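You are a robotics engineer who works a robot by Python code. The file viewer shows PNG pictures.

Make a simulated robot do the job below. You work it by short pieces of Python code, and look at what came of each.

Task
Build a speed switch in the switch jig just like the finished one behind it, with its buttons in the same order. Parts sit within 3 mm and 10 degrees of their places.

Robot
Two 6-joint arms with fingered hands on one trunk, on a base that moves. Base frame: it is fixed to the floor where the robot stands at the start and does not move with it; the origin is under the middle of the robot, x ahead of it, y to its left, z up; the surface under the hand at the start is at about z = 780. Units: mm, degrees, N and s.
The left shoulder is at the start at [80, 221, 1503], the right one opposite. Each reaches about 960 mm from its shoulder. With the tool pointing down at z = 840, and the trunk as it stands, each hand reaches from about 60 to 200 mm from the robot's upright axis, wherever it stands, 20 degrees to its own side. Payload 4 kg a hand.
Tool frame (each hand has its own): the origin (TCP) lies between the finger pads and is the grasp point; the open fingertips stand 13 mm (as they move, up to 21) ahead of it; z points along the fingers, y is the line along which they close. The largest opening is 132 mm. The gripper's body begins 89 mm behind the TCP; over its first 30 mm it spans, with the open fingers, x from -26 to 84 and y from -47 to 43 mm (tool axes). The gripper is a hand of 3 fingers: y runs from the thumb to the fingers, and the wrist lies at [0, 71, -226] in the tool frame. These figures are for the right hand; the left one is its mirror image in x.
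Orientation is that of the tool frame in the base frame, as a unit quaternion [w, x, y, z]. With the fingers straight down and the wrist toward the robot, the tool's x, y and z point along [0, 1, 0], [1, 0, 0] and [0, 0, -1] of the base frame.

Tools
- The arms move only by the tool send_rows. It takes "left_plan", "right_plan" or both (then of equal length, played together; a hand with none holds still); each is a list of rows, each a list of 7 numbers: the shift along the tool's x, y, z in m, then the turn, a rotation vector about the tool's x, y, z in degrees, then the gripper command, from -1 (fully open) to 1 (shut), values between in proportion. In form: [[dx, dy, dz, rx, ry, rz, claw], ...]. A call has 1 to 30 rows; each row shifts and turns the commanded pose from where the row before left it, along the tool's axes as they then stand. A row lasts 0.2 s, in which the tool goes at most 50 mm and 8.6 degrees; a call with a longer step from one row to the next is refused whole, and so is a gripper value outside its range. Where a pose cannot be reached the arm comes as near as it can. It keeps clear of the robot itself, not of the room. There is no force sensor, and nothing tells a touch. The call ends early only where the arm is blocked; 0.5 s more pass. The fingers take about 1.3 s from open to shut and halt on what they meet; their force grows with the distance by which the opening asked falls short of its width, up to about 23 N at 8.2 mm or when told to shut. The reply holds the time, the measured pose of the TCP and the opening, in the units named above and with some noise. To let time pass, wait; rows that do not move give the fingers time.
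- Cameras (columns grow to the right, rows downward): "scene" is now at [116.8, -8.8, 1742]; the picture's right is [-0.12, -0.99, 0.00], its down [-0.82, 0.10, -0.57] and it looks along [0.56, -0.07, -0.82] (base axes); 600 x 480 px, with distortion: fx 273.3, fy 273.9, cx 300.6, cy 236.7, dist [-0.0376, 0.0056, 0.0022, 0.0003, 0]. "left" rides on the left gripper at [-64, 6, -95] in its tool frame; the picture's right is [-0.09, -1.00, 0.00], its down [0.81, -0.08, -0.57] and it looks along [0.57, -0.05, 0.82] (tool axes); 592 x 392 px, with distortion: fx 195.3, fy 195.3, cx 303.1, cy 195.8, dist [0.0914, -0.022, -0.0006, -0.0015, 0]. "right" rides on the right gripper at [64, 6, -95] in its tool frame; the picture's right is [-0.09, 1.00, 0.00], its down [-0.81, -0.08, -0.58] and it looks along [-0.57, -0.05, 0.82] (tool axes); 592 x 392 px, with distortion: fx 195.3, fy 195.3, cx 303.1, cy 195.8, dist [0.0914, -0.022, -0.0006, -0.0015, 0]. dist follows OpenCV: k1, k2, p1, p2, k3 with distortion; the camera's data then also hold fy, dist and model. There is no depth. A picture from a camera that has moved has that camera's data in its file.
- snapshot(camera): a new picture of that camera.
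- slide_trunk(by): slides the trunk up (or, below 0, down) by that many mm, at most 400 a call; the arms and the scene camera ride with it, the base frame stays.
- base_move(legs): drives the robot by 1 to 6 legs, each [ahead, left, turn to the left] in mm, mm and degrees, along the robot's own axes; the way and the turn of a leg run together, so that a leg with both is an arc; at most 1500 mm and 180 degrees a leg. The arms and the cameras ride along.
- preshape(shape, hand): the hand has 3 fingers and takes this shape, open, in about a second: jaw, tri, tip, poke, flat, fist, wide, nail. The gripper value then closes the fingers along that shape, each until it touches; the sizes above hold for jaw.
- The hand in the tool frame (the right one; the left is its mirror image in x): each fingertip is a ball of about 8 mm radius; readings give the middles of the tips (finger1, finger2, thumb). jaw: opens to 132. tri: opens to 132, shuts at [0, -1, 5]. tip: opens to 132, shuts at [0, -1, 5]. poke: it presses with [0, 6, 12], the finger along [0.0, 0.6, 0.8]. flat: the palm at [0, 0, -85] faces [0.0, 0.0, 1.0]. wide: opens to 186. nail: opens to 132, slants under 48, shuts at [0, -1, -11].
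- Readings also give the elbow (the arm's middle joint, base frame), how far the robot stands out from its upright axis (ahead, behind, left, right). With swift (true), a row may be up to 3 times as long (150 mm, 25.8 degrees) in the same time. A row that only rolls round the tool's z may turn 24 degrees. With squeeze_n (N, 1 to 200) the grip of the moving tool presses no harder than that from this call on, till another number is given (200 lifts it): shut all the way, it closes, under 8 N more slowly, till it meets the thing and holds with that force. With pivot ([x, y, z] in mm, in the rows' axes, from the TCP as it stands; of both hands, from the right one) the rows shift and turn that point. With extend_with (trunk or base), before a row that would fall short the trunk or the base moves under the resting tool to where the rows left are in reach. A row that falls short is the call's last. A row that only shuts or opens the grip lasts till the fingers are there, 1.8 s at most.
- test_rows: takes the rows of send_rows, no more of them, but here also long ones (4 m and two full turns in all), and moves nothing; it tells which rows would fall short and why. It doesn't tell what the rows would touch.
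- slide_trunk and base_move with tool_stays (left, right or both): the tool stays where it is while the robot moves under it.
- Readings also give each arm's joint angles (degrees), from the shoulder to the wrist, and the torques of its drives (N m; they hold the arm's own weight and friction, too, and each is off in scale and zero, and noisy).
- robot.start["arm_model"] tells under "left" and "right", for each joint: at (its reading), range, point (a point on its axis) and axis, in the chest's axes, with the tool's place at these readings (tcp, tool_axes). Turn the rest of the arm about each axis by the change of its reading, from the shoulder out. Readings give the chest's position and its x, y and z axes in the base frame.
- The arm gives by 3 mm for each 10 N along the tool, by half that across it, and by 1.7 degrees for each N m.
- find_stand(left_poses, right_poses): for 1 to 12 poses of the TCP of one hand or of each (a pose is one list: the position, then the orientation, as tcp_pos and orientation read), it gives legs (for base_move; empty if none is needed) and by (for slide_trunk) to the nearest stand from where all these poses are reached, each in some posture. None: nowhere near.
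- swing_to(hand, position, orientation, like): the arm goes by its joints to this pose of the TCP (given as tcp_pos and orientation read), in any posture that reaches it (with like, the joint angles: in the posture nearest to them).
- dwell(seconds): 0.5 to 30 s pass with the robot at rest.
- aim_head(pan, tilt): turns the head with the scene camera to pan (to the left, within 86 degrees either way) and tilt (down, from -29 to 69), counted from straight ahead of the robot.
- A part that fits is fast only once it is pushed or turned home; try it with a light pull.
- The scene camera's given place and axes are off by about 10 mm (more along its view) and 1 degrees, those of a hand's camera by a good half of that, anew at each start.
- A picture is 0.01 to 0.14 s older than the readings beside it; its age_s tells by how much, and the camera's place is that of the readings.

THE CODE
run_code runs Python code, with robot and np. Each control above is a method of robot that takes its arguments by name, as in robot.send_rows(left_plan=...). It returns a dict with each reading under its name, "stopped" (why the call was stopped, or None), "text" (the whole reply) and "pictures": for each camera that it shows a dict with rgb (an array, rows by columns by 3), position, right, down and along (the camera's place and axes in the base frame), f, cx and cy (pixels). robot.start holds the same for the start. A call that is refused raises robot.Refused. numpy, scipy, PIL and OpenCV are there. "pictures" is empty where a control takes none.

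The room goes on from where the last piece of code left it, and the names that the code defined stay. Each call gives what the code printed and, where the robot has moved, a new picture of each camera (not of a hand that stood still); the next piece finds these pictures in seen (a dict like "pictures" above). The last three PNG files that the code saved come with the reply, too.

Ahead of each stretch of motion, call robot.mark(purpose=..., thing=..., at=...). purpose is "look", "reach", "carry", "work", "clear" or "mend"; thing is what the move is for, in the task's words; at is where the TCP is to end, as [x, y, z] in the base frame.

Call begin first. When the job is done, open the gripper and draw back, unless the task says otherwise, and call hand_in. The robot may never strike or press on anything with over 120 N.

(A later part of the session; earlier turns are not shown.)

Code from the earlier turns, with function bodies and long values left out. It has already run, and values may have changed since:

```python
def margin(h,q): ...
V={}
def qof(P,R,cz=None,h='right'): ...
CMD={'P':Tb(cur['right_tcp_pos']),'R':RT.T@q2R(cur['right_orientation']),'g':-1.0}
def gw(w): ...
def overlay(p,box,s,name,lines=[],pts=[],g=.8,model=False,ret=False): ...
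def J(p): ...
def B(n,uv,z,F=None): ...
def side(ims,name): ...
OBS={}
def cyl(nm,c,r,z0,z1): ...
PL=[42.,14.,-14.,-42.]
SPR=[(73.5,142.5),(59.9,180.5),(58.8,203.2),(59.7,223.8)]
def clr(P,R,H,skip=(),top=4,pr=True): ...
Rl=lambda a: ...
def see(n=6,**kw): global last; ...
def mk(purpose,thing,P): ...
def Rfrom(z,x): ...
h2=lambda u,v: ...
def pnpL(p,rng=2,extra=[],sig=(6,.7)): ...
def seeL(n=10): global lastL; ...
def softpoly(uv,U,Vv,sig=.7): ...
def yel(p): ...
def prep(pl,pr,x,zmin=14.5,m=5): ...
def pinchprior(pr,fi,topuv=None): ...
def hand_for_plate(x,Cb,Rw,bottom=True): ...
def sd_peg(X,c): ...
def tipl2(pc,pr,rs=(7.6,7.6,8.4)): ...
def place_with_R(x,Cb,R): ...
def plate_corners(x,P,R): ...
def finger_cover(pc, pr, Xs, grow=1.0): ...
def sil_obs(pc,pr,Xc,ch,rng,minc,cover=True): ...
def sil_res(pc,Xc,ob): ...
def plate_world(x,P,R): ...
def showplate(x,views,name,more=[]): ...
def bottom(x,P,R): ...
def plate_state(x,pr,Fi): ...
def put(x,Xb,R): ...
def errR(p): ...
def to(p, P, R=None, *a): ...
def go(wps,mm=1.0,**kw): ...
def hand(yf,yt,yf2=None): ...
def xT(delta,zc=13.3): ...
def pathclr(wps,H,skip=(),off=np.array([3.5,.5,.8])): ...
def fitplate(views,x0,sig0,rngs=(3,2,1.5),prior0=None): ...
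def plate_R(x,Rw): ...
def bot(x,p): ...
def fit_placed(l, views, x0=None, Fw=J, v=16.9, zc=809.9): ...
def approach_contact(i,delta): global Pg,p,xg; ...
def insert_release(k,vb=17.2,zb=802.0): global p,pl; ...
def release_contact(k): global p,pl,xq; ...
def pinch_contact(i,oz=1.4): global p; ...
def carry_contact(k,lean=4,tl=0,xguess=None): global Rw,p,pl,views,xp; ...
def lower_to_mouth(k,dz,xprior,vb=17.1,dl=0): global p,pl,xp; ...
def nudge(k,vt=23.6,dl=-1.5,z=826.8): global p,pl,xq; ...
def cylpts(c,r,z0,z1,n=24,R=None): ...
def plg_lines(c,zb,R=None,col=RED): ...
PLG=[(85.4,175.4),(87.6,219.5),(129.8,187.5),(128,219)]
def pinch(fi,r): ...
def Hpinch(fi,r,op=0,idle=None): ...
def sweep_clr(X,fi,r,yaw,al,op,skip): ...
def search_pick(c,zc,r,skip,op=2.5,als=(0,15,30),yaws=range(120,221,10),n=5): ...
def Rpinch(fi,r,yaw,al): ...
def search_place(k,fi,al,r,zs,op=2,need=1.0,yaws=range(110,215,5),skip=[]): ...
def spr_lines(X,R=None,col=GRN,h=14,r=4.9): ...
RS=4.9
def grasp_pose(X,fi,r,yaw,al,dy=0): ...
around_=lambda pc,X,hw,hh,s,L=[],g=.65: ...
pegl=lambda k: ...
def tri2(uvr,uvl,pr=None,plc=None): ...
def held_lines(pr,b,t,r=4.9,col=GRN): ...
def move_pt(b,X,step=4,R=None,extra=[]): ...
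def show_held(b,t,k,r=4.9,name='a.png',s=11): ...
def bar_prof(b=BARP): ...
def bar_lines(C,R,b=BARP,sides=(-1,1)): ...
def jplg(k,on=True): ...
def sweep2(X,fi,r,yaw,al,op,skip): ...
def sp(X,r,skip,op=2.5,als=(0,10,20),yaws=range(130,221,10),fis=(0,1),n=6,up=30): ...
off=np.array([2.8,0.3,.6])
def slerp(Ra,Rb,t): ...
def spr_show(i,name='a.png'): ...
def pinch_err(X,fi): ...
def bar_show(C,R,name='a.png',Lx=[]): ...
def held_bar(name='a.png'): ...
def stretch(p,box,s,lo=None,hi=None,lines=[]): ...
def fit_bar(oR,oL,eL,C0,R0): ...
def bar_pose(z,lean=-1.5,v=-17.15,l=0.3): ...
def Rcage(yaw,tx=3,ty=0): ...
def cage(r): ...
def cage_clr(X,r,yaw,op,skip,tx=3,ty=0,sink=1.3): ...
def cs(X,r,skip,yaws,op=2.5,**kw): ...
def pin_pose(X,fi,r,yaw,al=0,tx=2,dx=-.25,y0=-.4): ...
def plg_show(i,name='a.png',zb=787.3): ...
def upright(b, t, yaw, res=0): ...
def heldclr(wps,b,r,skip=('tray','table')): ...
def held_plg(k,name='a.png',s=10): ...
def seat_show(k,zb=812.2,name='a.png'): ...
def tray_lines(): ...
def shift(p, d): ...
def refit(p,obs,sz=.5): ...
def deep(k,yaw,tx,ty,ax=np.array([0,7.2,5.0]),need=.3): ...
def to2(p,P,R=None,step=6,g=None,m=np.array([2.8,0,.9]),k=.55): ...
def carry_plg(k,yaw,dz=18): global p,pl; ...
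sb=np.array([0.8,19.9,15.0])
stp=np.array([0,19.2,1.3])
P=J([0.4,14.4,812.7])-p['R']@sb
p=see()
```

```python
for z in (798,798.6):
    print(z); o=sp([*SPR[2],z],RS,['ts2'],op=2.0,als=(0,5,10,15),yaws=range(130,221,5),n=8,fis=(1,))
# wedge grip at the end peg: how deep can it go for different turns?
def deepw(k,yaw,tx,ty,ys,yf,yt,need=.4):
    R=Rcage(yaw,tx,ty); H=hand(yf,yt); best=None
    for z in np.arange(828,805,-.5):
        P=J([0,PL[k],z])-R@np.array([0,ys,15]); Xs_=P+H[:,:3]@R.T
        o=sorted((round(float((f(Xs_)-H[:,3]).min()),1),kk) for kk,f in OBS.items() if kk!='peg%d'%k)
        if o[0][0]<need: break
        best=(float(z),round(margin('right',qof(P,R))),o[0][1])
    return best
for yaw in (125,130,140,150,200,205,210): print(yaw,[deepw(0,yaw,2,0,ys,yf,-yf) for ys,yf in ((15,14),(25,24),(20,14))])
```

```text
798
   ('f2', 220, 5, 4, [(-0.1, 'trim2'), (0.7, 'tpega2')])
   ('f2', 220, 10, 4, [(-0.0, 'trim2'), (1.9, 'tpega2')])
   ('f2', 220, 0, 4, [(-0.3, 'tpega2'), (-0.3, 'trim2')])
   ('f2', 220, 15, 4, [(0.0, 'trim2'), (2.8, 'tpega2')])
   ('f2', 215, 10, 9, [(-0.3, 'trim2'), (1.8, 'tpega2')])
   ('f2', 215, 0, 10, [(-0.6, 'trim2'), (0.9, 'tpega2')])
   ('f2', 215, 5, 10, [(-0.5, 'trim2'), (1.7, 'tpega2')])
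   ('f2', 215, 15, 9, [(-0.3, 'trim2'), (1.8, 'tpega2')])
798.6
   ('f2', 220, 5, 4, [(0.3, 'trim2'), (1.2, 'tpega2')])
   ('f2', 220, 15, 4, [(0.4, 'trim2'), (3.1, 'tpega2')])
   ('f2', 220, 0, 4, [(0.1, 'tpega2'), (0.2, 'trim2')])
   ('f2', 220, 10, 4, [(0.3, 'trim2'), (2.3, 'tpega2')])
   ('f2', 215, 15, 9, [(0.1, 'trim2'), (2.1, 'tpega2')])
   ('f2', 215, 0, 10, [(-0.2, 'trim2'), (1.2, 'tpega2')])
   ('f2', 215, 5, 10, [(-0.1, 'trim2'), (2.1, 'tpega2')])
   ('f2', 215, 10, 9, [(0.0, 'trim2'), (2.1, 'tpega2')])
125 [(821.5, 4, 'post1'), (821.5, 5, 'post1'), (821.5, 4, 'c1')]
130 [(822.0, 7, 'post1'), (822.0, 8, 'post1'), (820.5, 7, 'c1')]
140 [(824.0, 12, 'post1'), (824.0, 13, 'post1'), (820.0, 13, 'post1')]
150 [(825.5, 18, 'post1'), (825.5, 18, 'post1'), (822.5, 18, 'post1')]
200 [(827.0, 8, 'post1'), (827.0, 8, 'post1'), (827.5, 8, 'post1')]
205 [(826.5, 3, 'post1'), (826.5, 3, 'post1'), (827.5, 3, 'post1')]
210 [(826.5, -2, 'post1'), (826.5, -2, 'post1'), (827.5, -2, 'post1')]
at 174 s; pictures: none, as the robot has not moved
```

```python
fi=1; Xs=np.array([*SPR[2],798.3]); Pg,Rg=pin_pose(Xs,1,RS,214,al=8,tx=2,dx=-.45,y0=.5); print(Pg,Rg.T@(Xs-Pg),margin('right',qof(Pg,Rg)),margin('right',qof(Pg+[0,0,40],Rg)))
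clr(Pg,Rg,hand(13.1,-13.7),top=6); clr(Pg,Rg,hand(4,-9.2,10.9),top=6)
P0=CMD['P'].copy(); R0=CMD['R']
mk('reach','spring',Pg)
wps=[(P0+[0,0,8],None,None,8),(P0+[0,2,21],None,None,14),(P0+[-3,28,28],slerp(R0,Rg,.1),None,30),(Pg+off+[4,-50,48],slerp(R0,Rg,.8),gw(14),45),(Pg+off+[0,-12,35],Rg,gw(10.4),42),(Pg+off+[0,0,24],Rg,None,18),(Pg+off+[0,0,13],Rg,None,11)]
pathclr(wps,hand(13.5,-14))
r=go(wps); p=see(); pl=seeL(); print(p['P']-Pg); spr_show(2)
```

```text
[ 71.26 200.48 803.3 ] [-5.71  0.5   4.4 ] 11.75278751270315 9.74378930378009
[(0.4, 'trim2', 'f2:1'), (1.5, 'ts2', 'f2:0'), (2.9, 'tpega2', 'th:0'), (2.9, 'tray', 'th:0'), (9.1, 'table', 'th:0'), (9.8, 'tpega3', 'th:2')]
[(-2.2, 'ts2', 'th:0'), (1.2, 'tpega2', 'th:0'), (1.6, 'trim2', 'f2:2'), (3.3, 'tray', 'th:0'), (9.5, 'table', 'th:0'), (11.6, 'tpega3', 'th:4')]
clear [4.9, 8.5, 15.2, 13.8, 17.0, 36.6, 43.9, 25.3, 14.3, 5.2] margin [28, 27, 26, 23, 19, 16, 12, 9, 10, 11]
t 176.1 stop None T [ 73.  197.9 815.9] rot [-8.7  3.6 33.9] w 9.4 q [ -20.3   14.4   91.6  -17.7  -76.  -161.5] chest 1342.3
 pnp n 87 med 0.05 dv [-0.98 -0.41  0.47  0.03  0.04  0.01] sd [0.2  0.18 0.06]
  R106 tool [ 70.64 197.58 816.22] cmd-tool [3.42 3.21 0.68] roterr [-0.19  0.28  0.23] tips [[12.7, 13.1, 6.2], [-12.3, 13.7, 6.9], [-0.4, -14.0, 4.4]]
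 pnpL n 222 med 0.11 dv [ 1.83 -4.69 -3.71 -0.12 -0.05  0.24] sd [0.24 0.17 0.14 0.03 0.03 0.04]
[-0.62 -2.91 12.92]
at 176 s; pictures: scene, right, a.png
```

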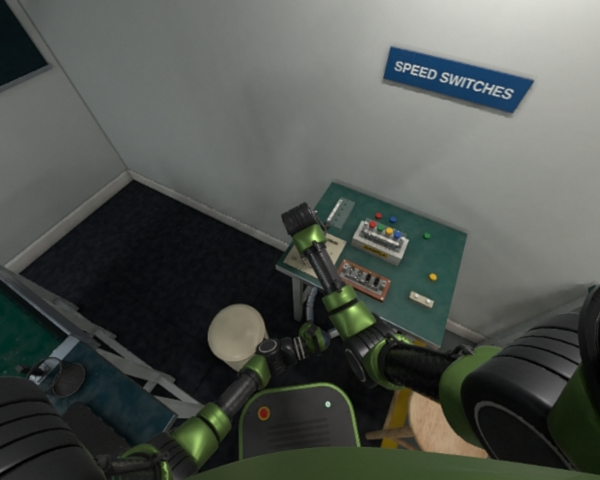

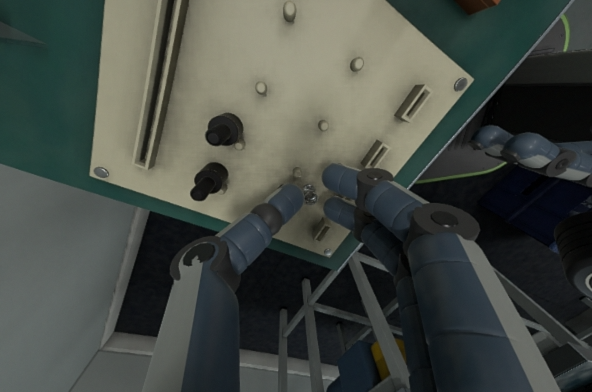

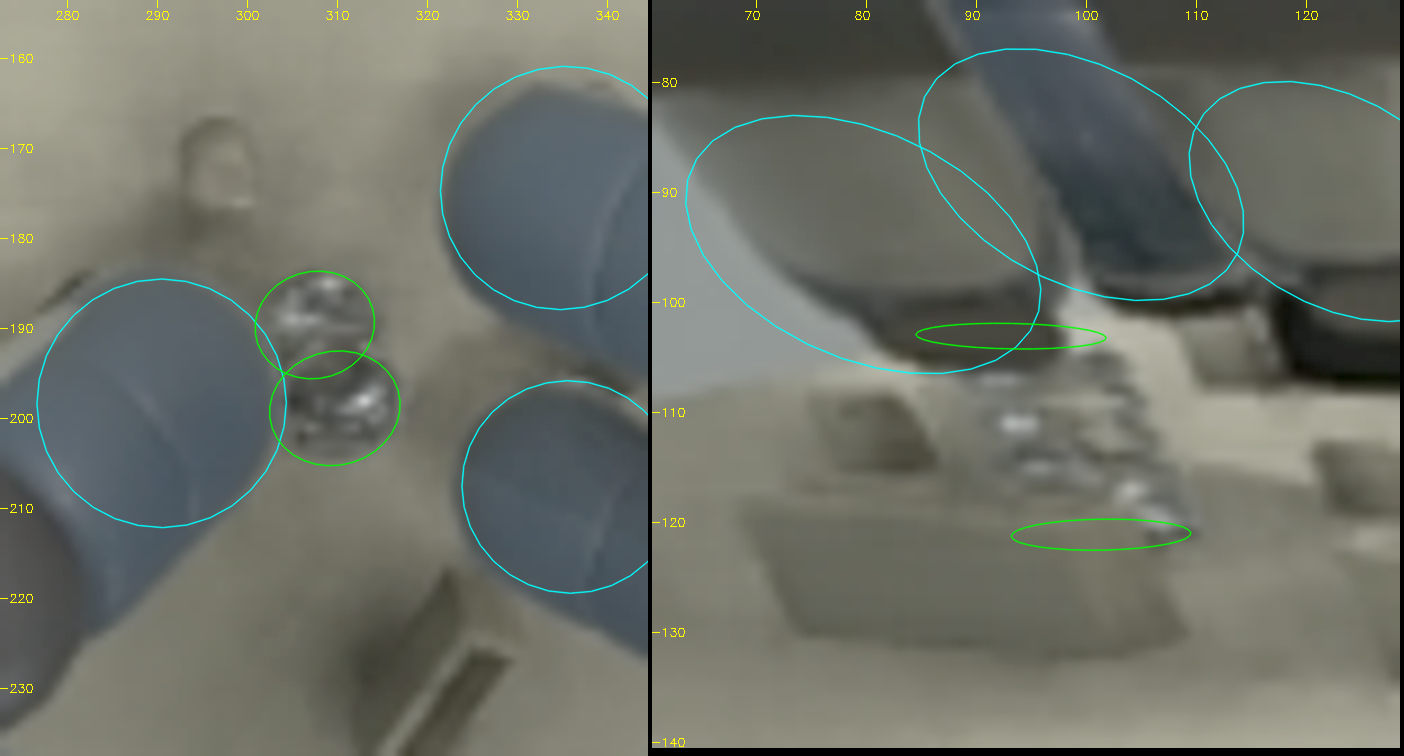

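```python
r=go([to2(p,Pg+[0,0,10.5],Rg,5,k=.25),to2(p,Pg+[0,0,6],Rg,5,k=.25)]); p=see(); pl=seeL(); print(p['P']-Pg,'spring in tool',p['R'].T@(Xs+[0,0,(p['P']-Pg)[2]]-p['P'])); spr_show(2)
```

```text
t 177.1 stop None T [ 74.2 200.5 808.8] rot [-8.6  3.3 33.5] w 9.4 q [ -20.5   14.7   90.   -18.4  -74.5 -160.4] chest 1342.2
 pnp n 85 med 0.05 dv [-0.32 -1.06 -0.61  0.    0.01  0.06] sd [0.19 0.18 0.06]
  R107 tool [ 72.48 201.11 808.97] cmd-tool [2.04 1.77 1.07] roterr [-0.18  0.19 -0.05] tips [[12.7, 13.1, 6.2], [-12.3, 13.7, 6.9], [-0.4, -14.0, 4.4]]
 pnpL n 223 med 0.13 dv [ 1.82 -4.64 -3.69 -0.13 -0.07  0.24] sd [0.24 0.17 0.14 0.03 0.03 0.04]
[1.22 0.63 5.67] spring in tool [-5.87  1.9   4.51]
at 177 s; pictures: scene, right, a.png
```

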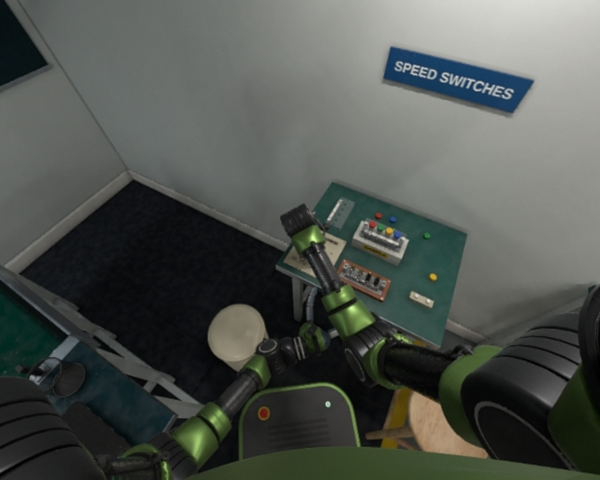

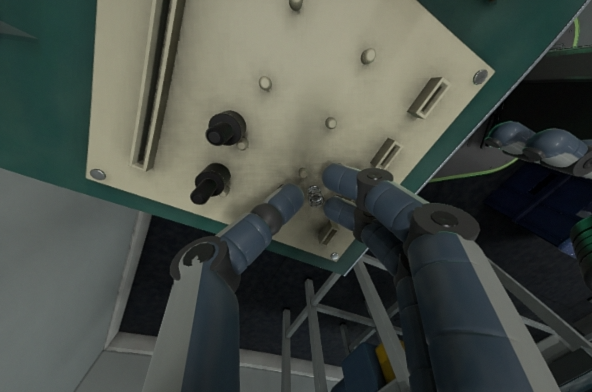

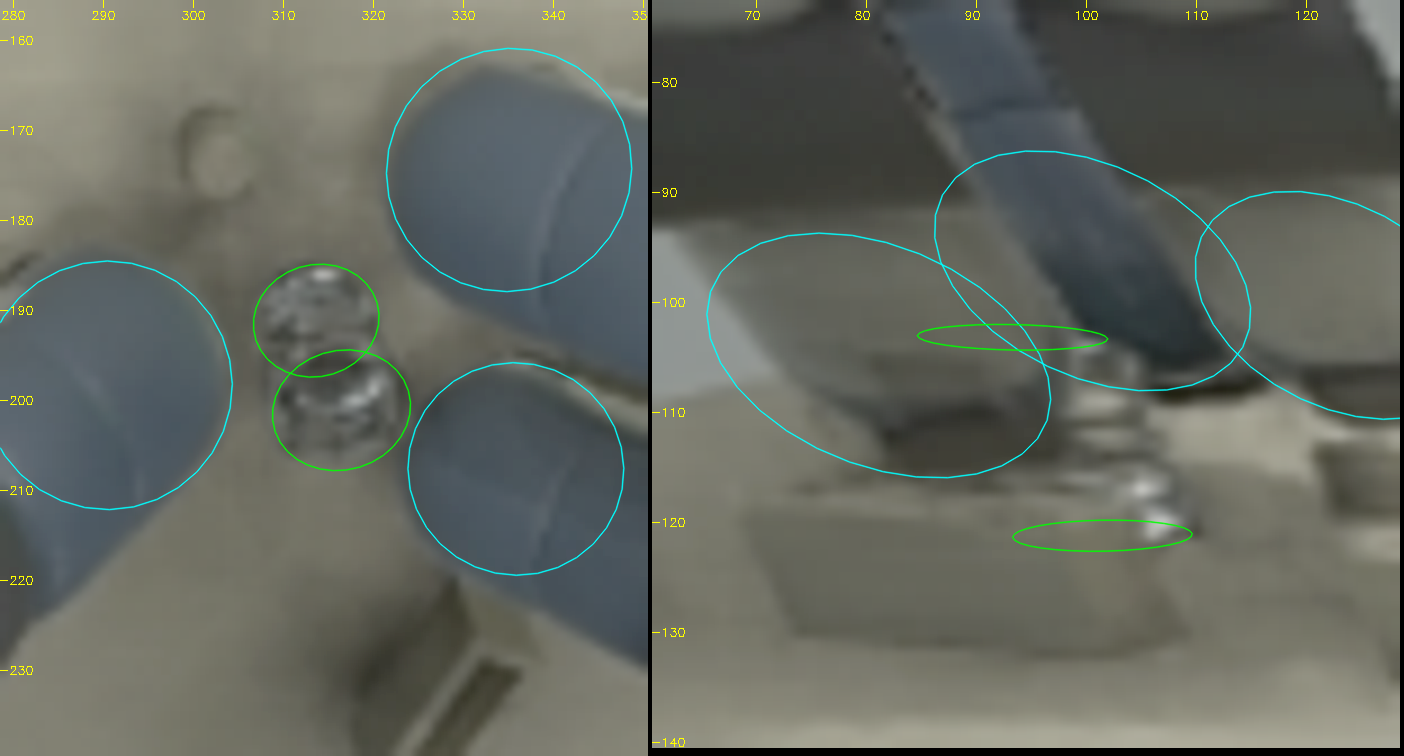

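```python
r=go([to(p,Pg+[0.1,0,4],Rg,3),to(p,Pg+[0.1,0,0],Rg,2)]); p=see(); pl=seeL(); print(p['P']-Pg,'spring in tool',p['R'].T@(Xs-p['P'])); spr_show(2); pinch_err(Xs,1)
```

```text
t 178.3 stop None T [ 72.5 201.1 803.6] rot [-8.6  3.3 33.9] w 9.4 q [ -20.6   14.3   89.6  -18.3  -73.7 -160.5] chest 1342.2
 pnp n 81 med 0.05 dv [-0.64 -0.22 -0.56 -0.    0.02  0.06] sd [0.19 0.17 0.06]
  R108 tool [ 70.53 200.51 803.37] cmd-tool [2.87 1.74 1.01] roterr [-0.1   0.1   0.14] tips [[12.7, 13.1, 6.2], [-12.3, 13.7, 6.9], [-0.4, -14.0, 4.4]]
 pnpL n 222 med 0.12 dv [ 1.78 -4.6  -3.75 -0.13 -0.07  0.24] sd [0.24 0.17 0.14 0.03 0.03 0.04]
[-0.73  0.03  0.06] spring in tool [-5.29 -0.1   4.46]
along from thumb 14.7, to finger 15.5, across 0.81 (dir [ 0.2  -0.98]), z thumb 797.6 finger 796.4
at 178 s; pictures: scene, right, a.png
```

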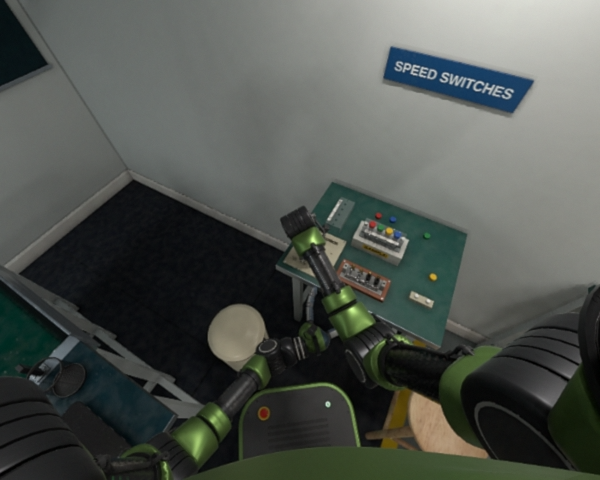

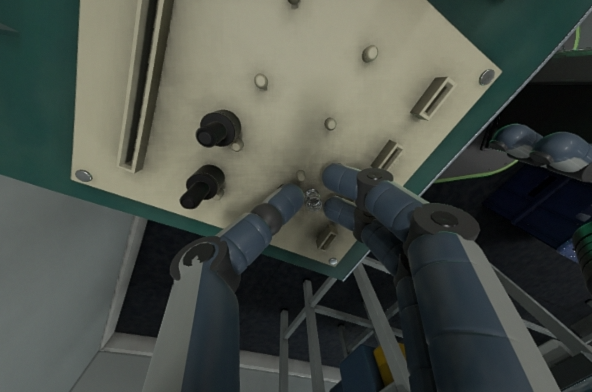

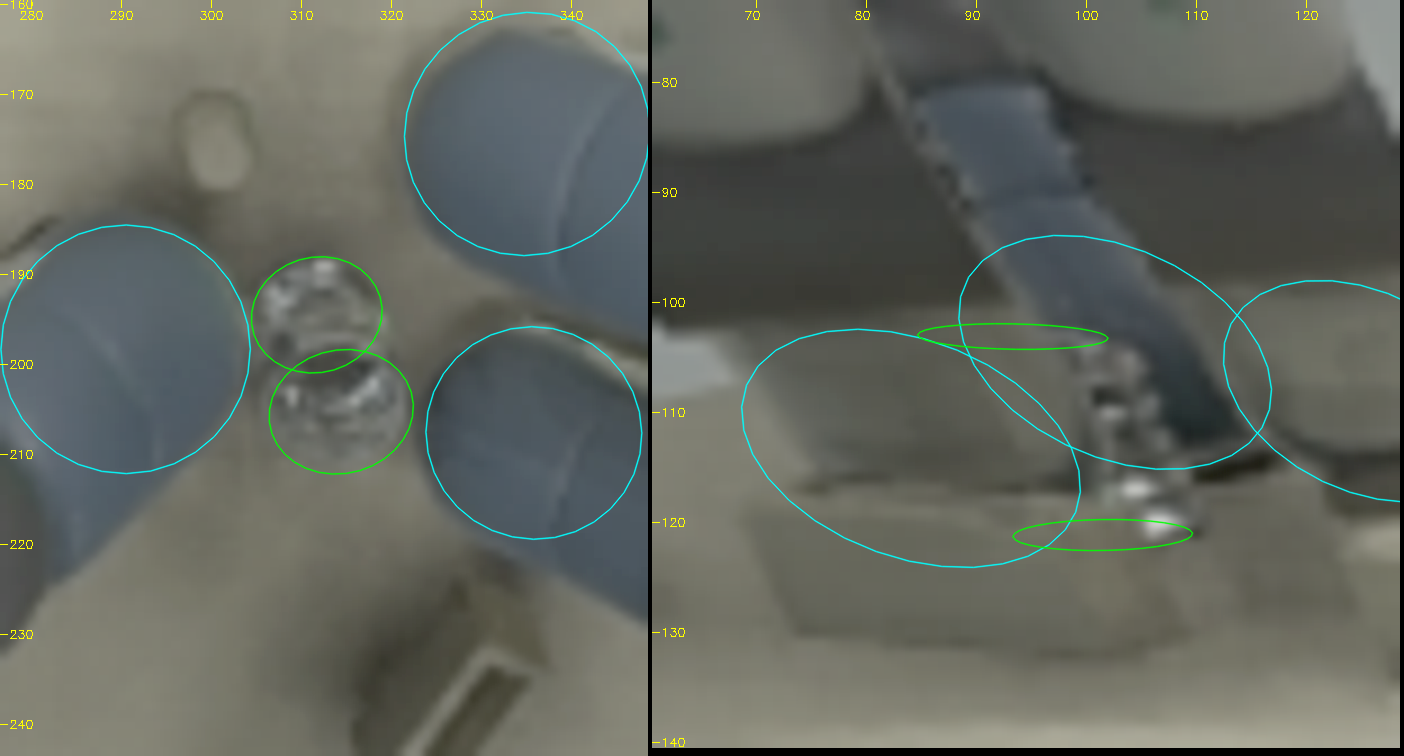

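```python
r=go([(None,None,gw(3.3))],squeeze_n=3.5); p=see(); pl=seeL(); spr_show(2); pinch_err(Xs,1)
```

```text
t 179.4 stop None T [ 72.5 201.1 803.5] rot [-8.6  3.3 33.9] w 4.3 q [ -20.6   14.3   89.6  -18.3  -73.7 -160.5] chest 1342.2
 pnp n 83 med 0.04 dv [-0.63 -0.28 -0.65  0.    0.03  0.05] sd [0.19 0.17 0.05]
  R109 tool [ 70.49 200.54 803.18] cmd-tool [2.91 1.71 1.2 ] roterr [-0.1   0.11  0.14] tips [[12.1, 8.1, 4.4], [-11.2, 11.1, 5.4], [0.2, -11.1, 4.6]]
 pnpL n 221 med 0.12 dv [ 1.78 -4.58 -3.78 -0.13 -0.08  0.24] sd [0.24 0.17 0.14 0.03 0.03 0.04]
along from thumb 12.2, to finger 12.7, across 0.09 (dir [ 0.12 -0.99]), z thumb 797.6 finger 797.5
at 179 s; pictures: scene, right, a.png
```

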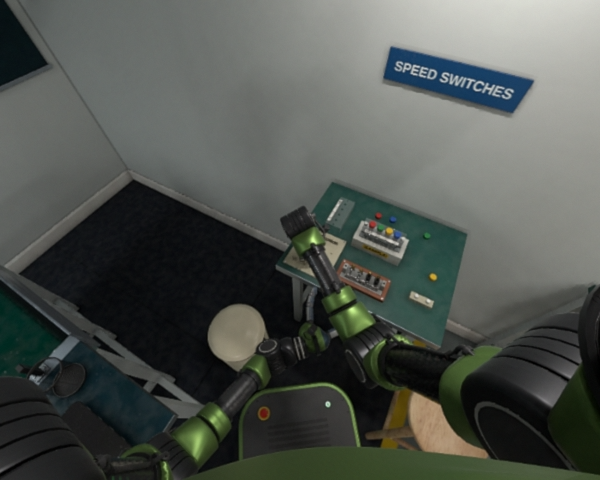

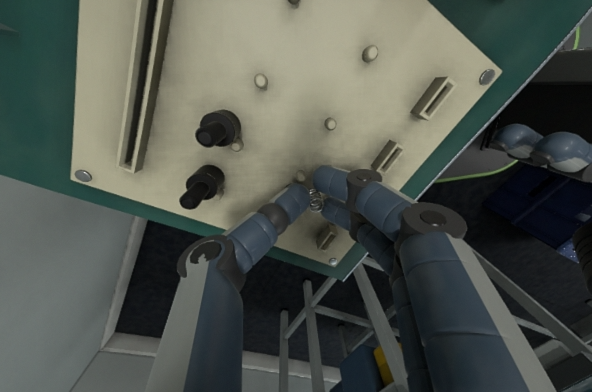

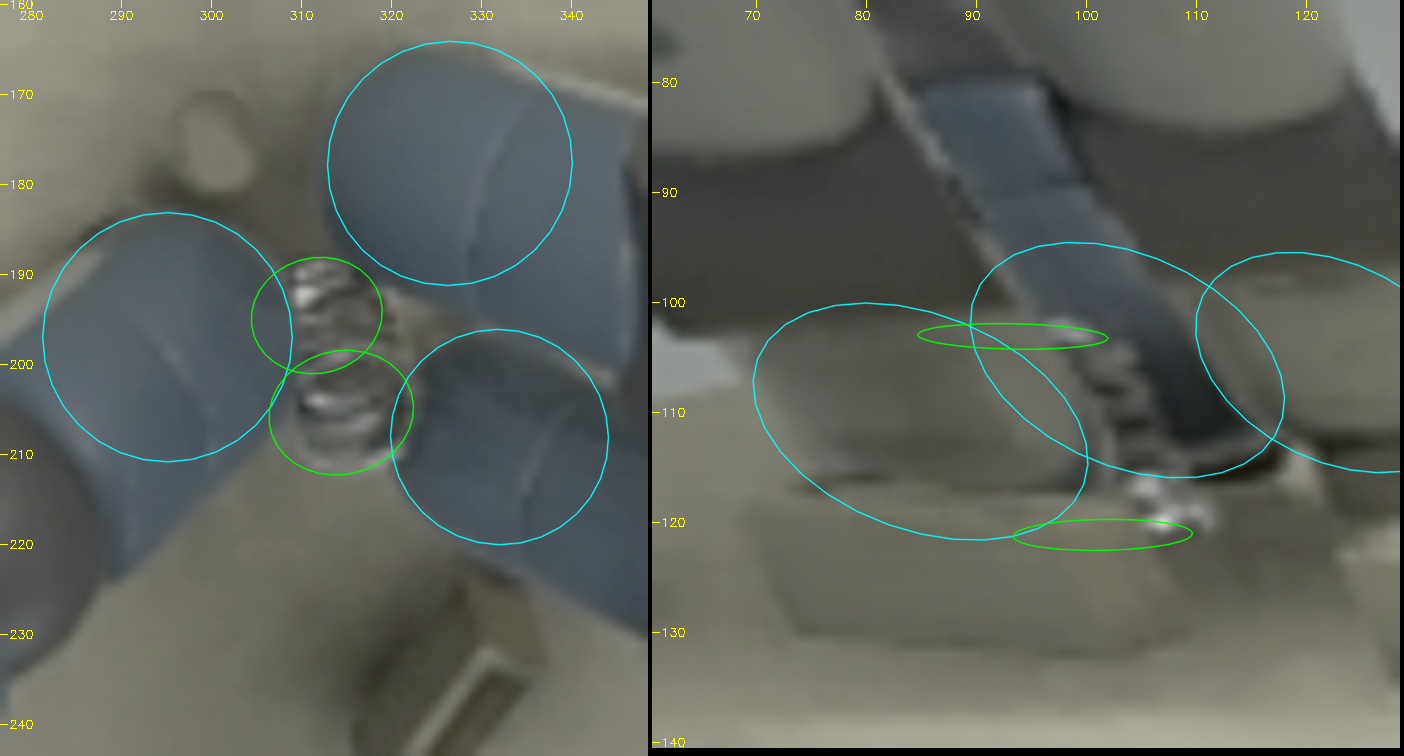

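```python
sb=p['R'].T@(np.array([*SPR[2],787.8])-p['P'])+[0,.5,0]; stp=p['R'].T@(np.array([*SPR[2],801.6])-p['P'])+[0,.8,0]; print(sb,stp); OBS.pop('ts2')
Rp=upright(sb,stp,182); Pp=J([0,42,819.8])-Rp@sb; print(Pp,Rp[:,2])
clr(Pp,Rp,hand(8,-11,11),skip=['peg0']); clr(Pp,Rp,hand(13,-13),skip=['peg0'])
mk('carry','spring',Pp)
P0=CMD['P'].copy(); R0=CMD['R']
wps=[(P0+[0,0,6],None,None,6),(P0+[0,0,18],None,None,12),(P0+[1,-10,37],slerp(R0,Rp,.1),None,22),(P0+[4,-42,52],slerp(R0,Rp,.35),None,36),(Pp+off+[0,34,22],Rp,None,42),(Pp+off+[0,7,19],Rp,None,30),(Pp+off+[-.6,0,9],Rp,None,13)]
pathclr(wps,hand(8,-11,11)); heldclr(wps,sb,5)
r=go(wps); p=see(); pl=seeL(); show_held(sb,stp,0)
```

```text
[-6.51 -0.61 14.65] [-4.81  1.02  1.02]
[ 78.33  35.41 835.11] [-0.11 -0.13 -0.99]
[(0.1, 'c0', 'th:0'), (0.9, 'post1', 'f2:0'), (6.5, 'peg1', 'f1:0'), (7.3, 'jbar', 'f2:0')]
[(-0.8, 'c0', 'th:0'), (1.4, 'post1', 'f2:0'), (7.0, 'jbar', 'f2:0'), (9.2, 'peg1', 'f1:0')]
clear [4.6, 14.7, 33.1, 39.7, 46.7, 46.4, 23.4, 14.0, 12.1, 5.5] margin [11, 11, 12, 14, 16, 20, 23, 22, 23, 24]
held [10.1, 16.8, 32.9, 41.4, 47.5, 48.0, 34.3, 12.6, 9.8, 5.9]
t 182.0 stop None T [ 79.2  34.2 843.8] rot [-7.2  6.9  1.8] w 4.2 q [  -6.5    2.3  111.8  -25.1  -90.9 -148.5] chest 1342.3
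 pnp n 193 med 0.15 dv [ 0.19 -0.54  0.34  0.06  0.03  0.01] sd [0.16 0.21 0.08]
  R110 tool [ 77.93  33.97 843.28] cmd-tool [2.6  1.74 1.42] roterr [-0.06  0.3  -0.1 ] tips [[11.3, 9.0, 5.1], [-11.2, 11.1, 5.4], [0.2, -11.1, 4.6]]
 pnpL n 193 med 0.14 dv [ 1.76 -4.67 -3.78 -0.13 -0.03  0.24] sd [0.23 0.17 0.14 0.02 0.03 0.04]
foot [ -0.46  40.54 827.98]
at 182 s; pictures: scene, right, a.png
```

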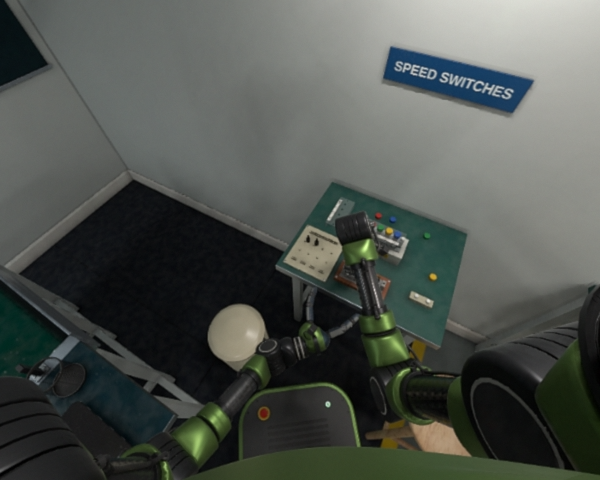

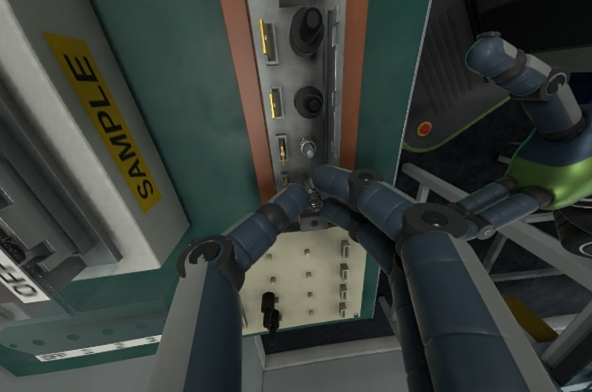

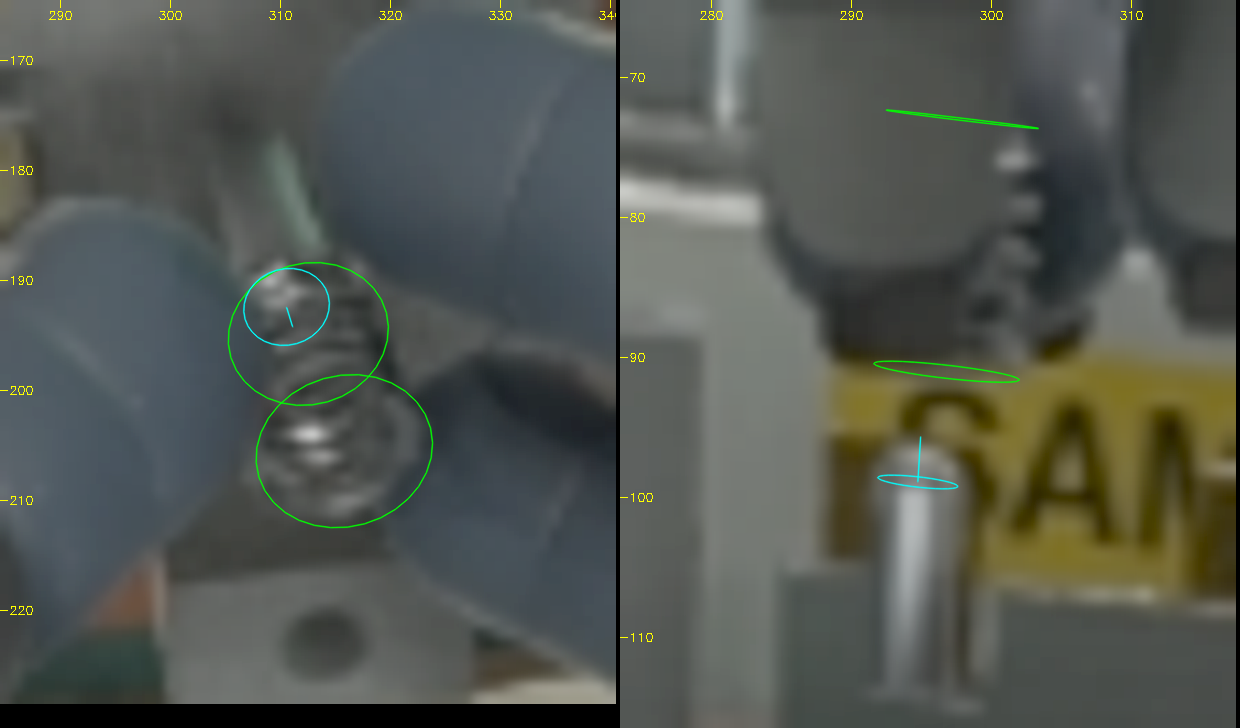

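```python
sb=np.array([-6.1,-0.6,14.6]); stp=np.array([-4.8,0.8,1.0])
Rp=Rl(-3)@upright(sb,stp,182); print(Rp[:,2])
for z in (821,820): clr(J([0,42,z])-Rp@sb,Rp,hand(12.6,-12.6),skip=['peg0'])
r=go([to(p,J([0,41.8,824.2])-Rp@sb,Rp,2.5)]); p=see(); pl=seeL(); show_held(sb,stp,0)
```

```text
[-0.05 -0.1  -0.99]
[(1.3, 'c0', 'th:0'), (1.4, 'post1', 'f2:0'), (7.3, 'jbar', 'f2:0'), (9.4, 'peg1', 'f1:0')]
[(0.3, 'c0', 'th:0'), (1.3, 'post1', 'f2:0'), (6.3, 'jbar', 'f2:0'), (8.8, 'peg1', 'f1:0')]
t 183.1 stop None T [ 79.   34.9 839. ] rot [-5.5  2.7  2.3] w 3.2 q [  -7.7   -0.6  114.   -26.9  -86.3 -146.2] chest 1342.2
 pnp n 184 med 0.13 dv [ 0.14 -0.62  0.08  0.04  0.01  0.03] sd [0.15 0.24 0.08]
  R111 tool [ 77.13  35.15 840.21] cmd-tool [2.77 1.76 0.55] roterr [-0.01  0.23  0.27] tips [[11.8, 8.3, 5.8], [-11.2, 11.1, 5.4], [0.2, -11.1, 4.6]]
 pnpL n 193 med 0.16 dv [ 1.69 -4.82 -3.72 -0.12 -0.02  0.24] sd [0.23 0.17 0.14 0.02 0.03 0.04]
foot [ -0.18  41.79 825.08]
at 183 s; pictures: scene, right, a.png
```

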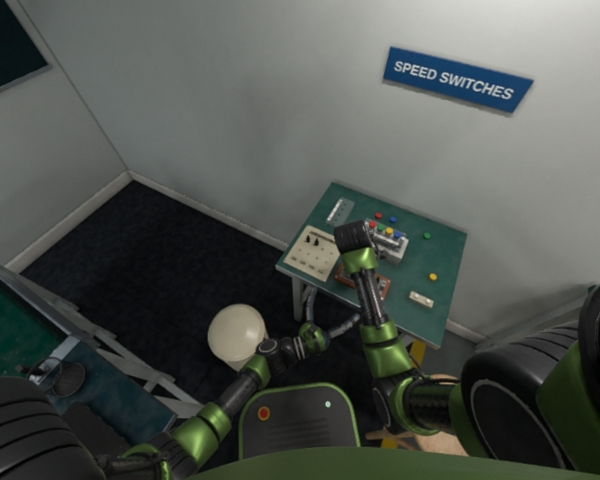

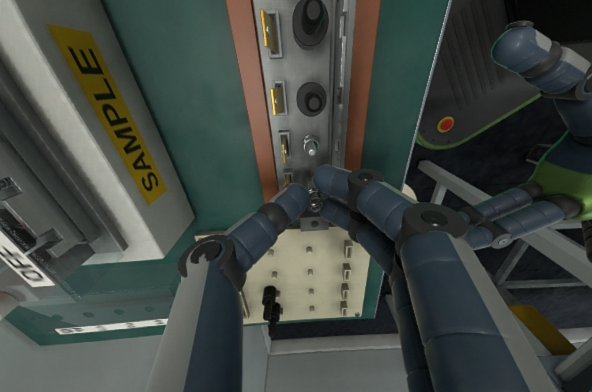

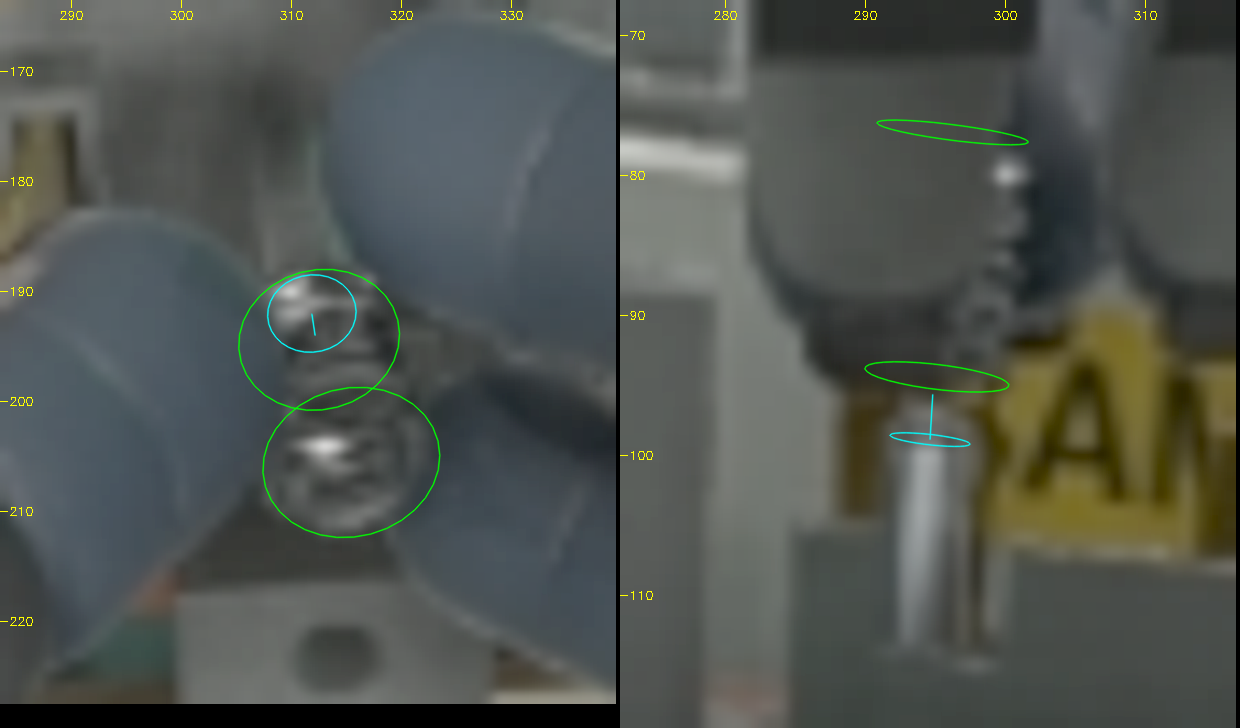

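```python
r=go([to(p,J([0,41.9,820.0])-p['R']@sb,p['R'],2.6)]); p=see(); pl=seeL(); show_held(sb,stp,0); clr(p['P'],p['R'],hand(12.6,-12.6),skip=['peg0'])
```

```text
t 184.2 stop None T [ 79.3  35.  833.8] rot [-5.5  2.7  2.1] w 3.9 q [  -7.7   -0.7  113.2  -26.9  -85.5 -145.8] chest 1342.2
 pnp n 186 med 0.07 dv [-0.32  0.21  0.61  0.09  0.    0.03] sd [0.14 0.21 0.07]
  R112 tool [ 77.71  35.33 834.97] cmd-tool [2.36 1.7  0.7 ] roterr [0.02 0.19 0.24] tips [[11.8, 8.3, 5.8], [-11.2, 9.7, 6.0], [0.2, -11.1, 4.6]]
 pnpL n 194 med 0.14 dv [ 1.67 -4.89 -3.61 -0.12 -0.01  0.25] sd [0.23 0.17 0.14 0.02 0.03 0.04]
foot [  0.42  41.98 819.85]
[(0.1, 'c0', 'th:0'), (1.3, 'post1', 'f2:0'), (6.2, 'jbar', 'f2:0'), (8.3, 'peg1', 'f1:0')]
at 184 s; pictures: scene, right, a.png
```

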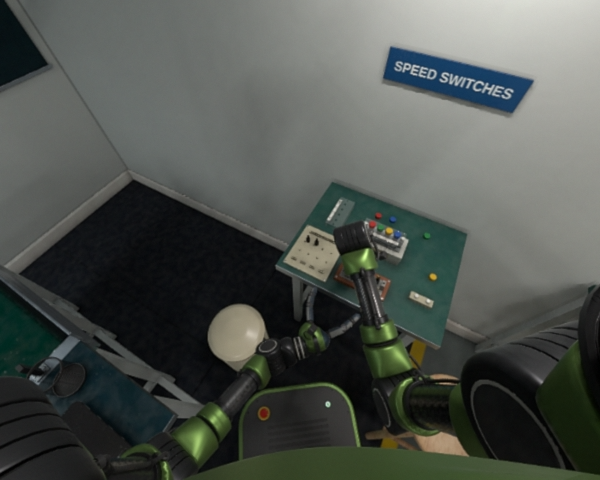

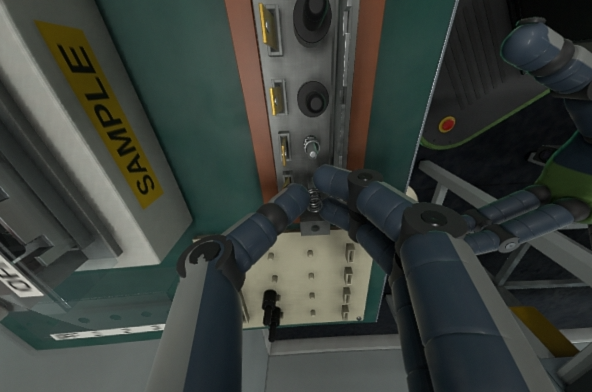

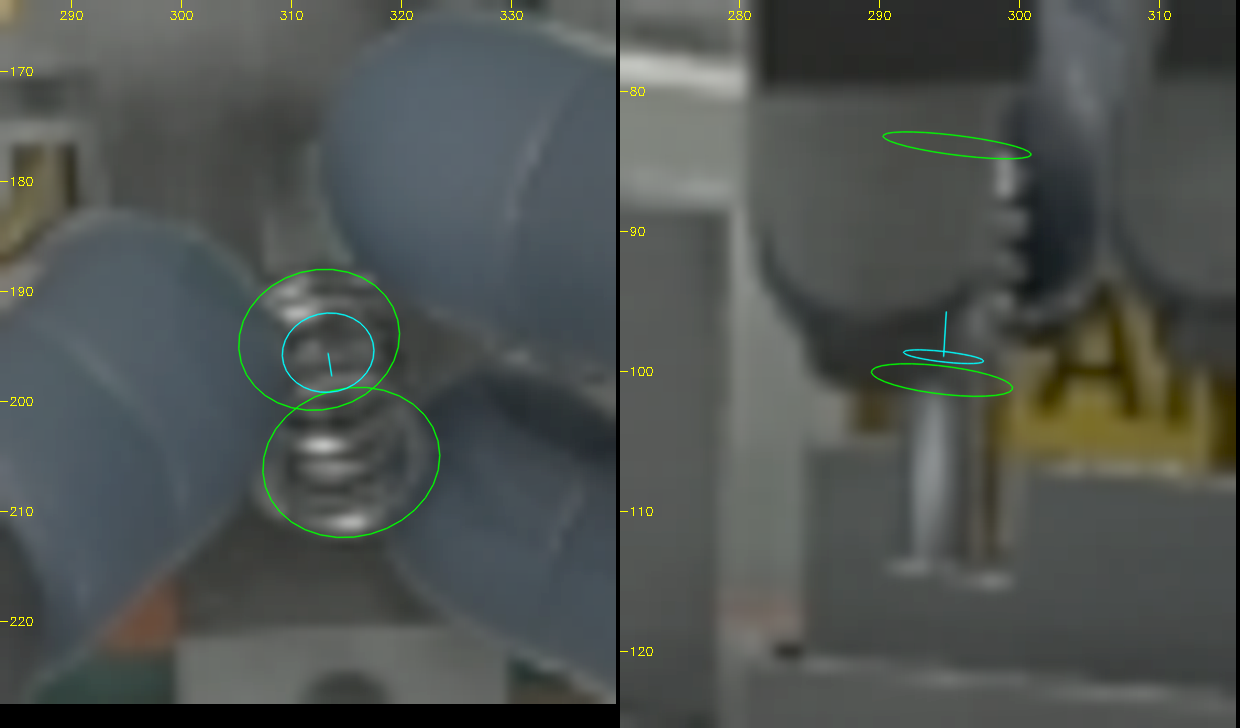

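```python
mk('clear','spring',CMD['P']+[0,0,22])
r=go([(None,None,gw(9))]); p=see(); pl=seeL()
L=spr_lines(J([0,42,798.2]))
side([around_(p,J([0,42,815]),34,40,9,L),around_(pl,J([0,42,815]),26,30,12,L)],'a.png')
print(B('R106',(0,0),800) if False else '')
overlay(V['R108'],(170,95,260,220),7,'b.png',[l for i in (2,3) for l in plg_lines(PLG[i],787.3)],g=.55)
```

```text
t 185.4 stop None T [ 79.3  35.  833.8] rot [-5.5  2.7  2.1] w 9.2 q [  -7.7   -0.7  113.2  -26.9  -85.5 -145.8] chest 1342.2
 pnp n 189 med 0.08 dv [-0.28  0.27  0.52  0.09  0.    0.03] sd [0.14 0.21 0.07]
  R113 tool [ 77.76  35.38 834.97] cmd-tool [2.32 1.65 0.7 ] roterr [0.01 0.18 0.26] tips [[11.5, 12.4, 5.3], [-11.8, 12.0, 4.6], [1.0, -14.1, 3.9]]
 pnpL n 190 med 0.13 dv [ 1.62 -4.94 -3.58 -0.12  0.    0.27] sd [0.23 0.17 0.14 0.02 0.03 0.04]
at 185 s; pictures: scene, right, a.png, b.png
```

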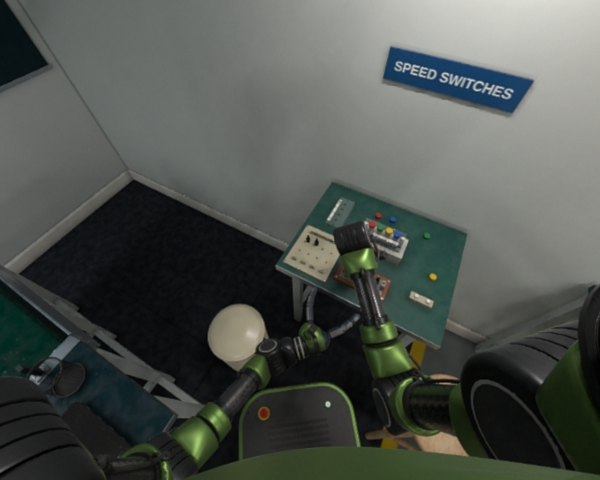

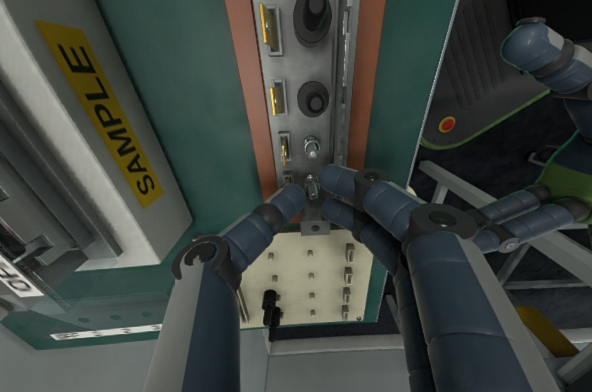

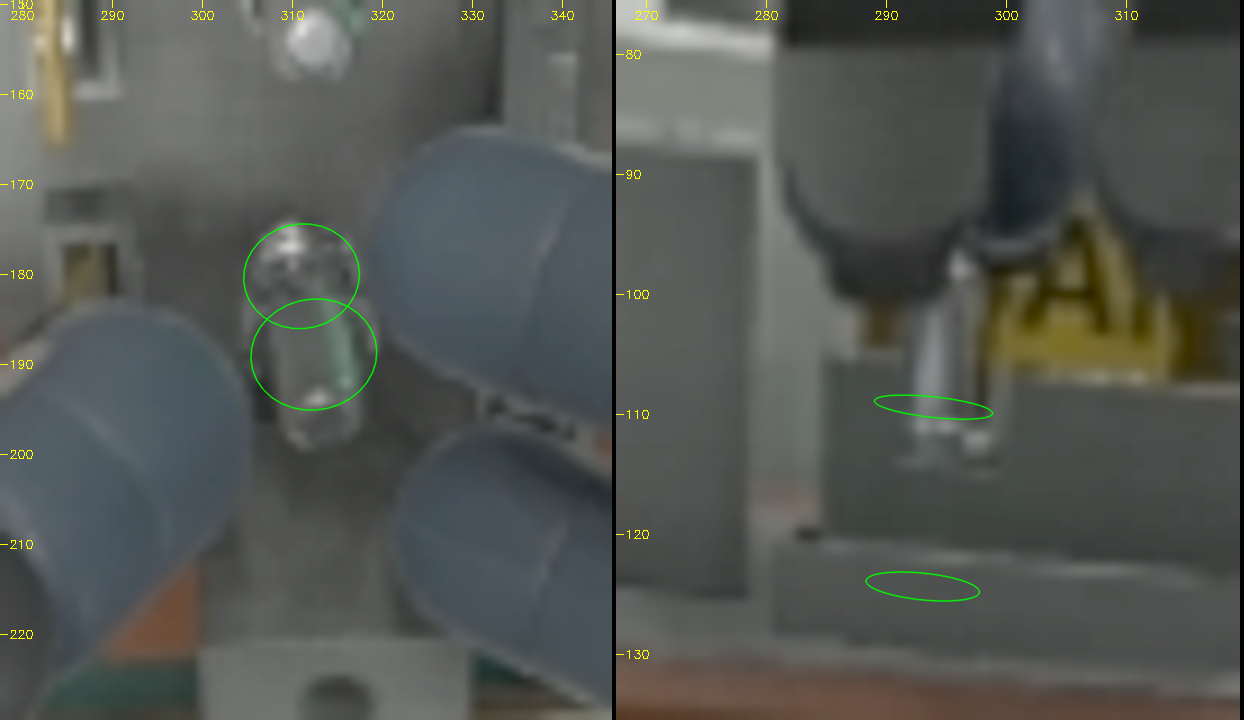

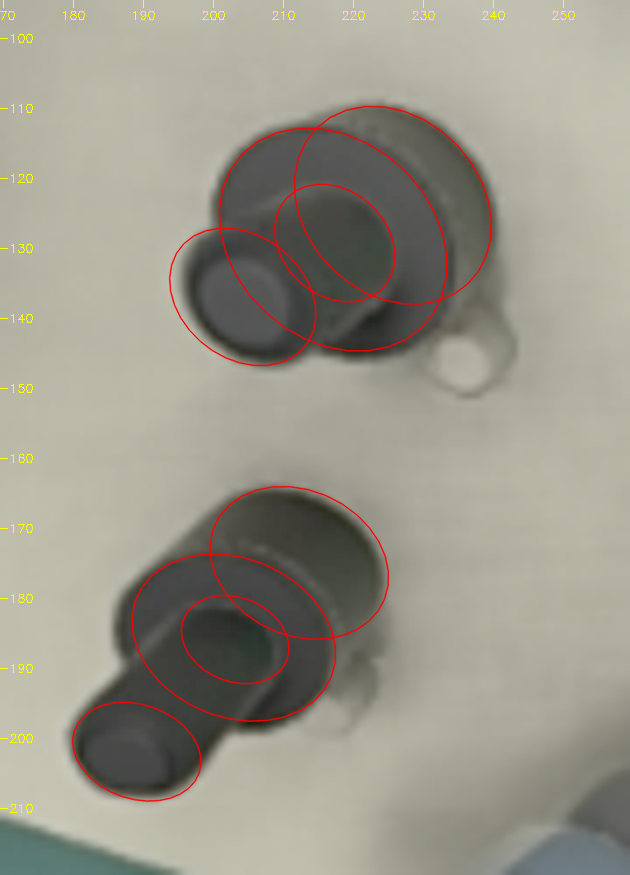

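```python
cyl('s0',J([0,PL[0],0])[:2],4.9,798,812.2)
PLG[3]=(128.6,219.3); cyl('tpb3',PLG[3],7,787,802.3); cyl('tps3',PLG[3],3.6,802,819.3)
Xs=np.array([*PLG[3],812.6]); Pg,Rg=pin_pose(Xs,0,3.6,180,dx=-.1); clr(Pg,Rg,Hpinch(0,3.6,3),skip=['tps3'],top=5)
P0=CMD['P'].copy(); R0=CMD['R']
mk('reach','plunger',Pg)
wps=[(P0+[0,0,8],None,None,8),(P0+[0,3,19],None,None,12),(P0+[6,28,23],slerp(R0,Rg,.3),gw(14),30),(Pg+off+[-10,-45,32],Rg,gw(10.5),45),(Pg+off+[-2,-10,26],Rg,None,37),(Pg+off+[0,0,15],Rg,None,16)]
pathclr(wps,hand(14,-14))
r=go(wps); p=see(); pl=seeL(); print(p['P']-Pg); plg_show(3)
```

```text
[(4.2, 'tpb3', 'th:0'), (13.7, 'tpegb3', 'f2:0'), (17.2, 'tpb2', 'f1:0'), (17.4, 'tray', 'th:0'), (18.1, 'tps2', 'f1:0')]
clear [4.6, 12.8, 17.2, 24.6, 43.1, 16.9, 12.3, 4.8] margin [26, 25, 26, 27, 29, 31, 33, 35]
t 187.5 stop None T [132.4 224.4 831. ] rot [-0.2  2.1 -0.1] w 11.6 q [ -17.7   23.3   80.9  -30.   -80.5 -128.4] chest 1342.3
 pnp n 58 med 0.05 dv [-0.04 -0.95  0.47 -0.01  0.01  0.03] sd [0.22 0.33 0.1 ]
  R114 tool [128.97 225.45 831.18] cmd-tool [2.18 0.23 1.43] roterr [-0.33  0.07 -0.07] tips [[12.6, 12.8, 4.3], [-11.6, 13.1, 5.0], [0.3, -14.4, 4.5]]
 pnpL n 222 med 0.15 dv [ 1.52 -4.8  -3.51 -0.14 -0.03  0.28] sd [0.24 0.17 0.14 0.03 0.03 0.04]
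[ 0.62  0.07 14.17]
at 188 s; pictures: scene, right, a.png
```

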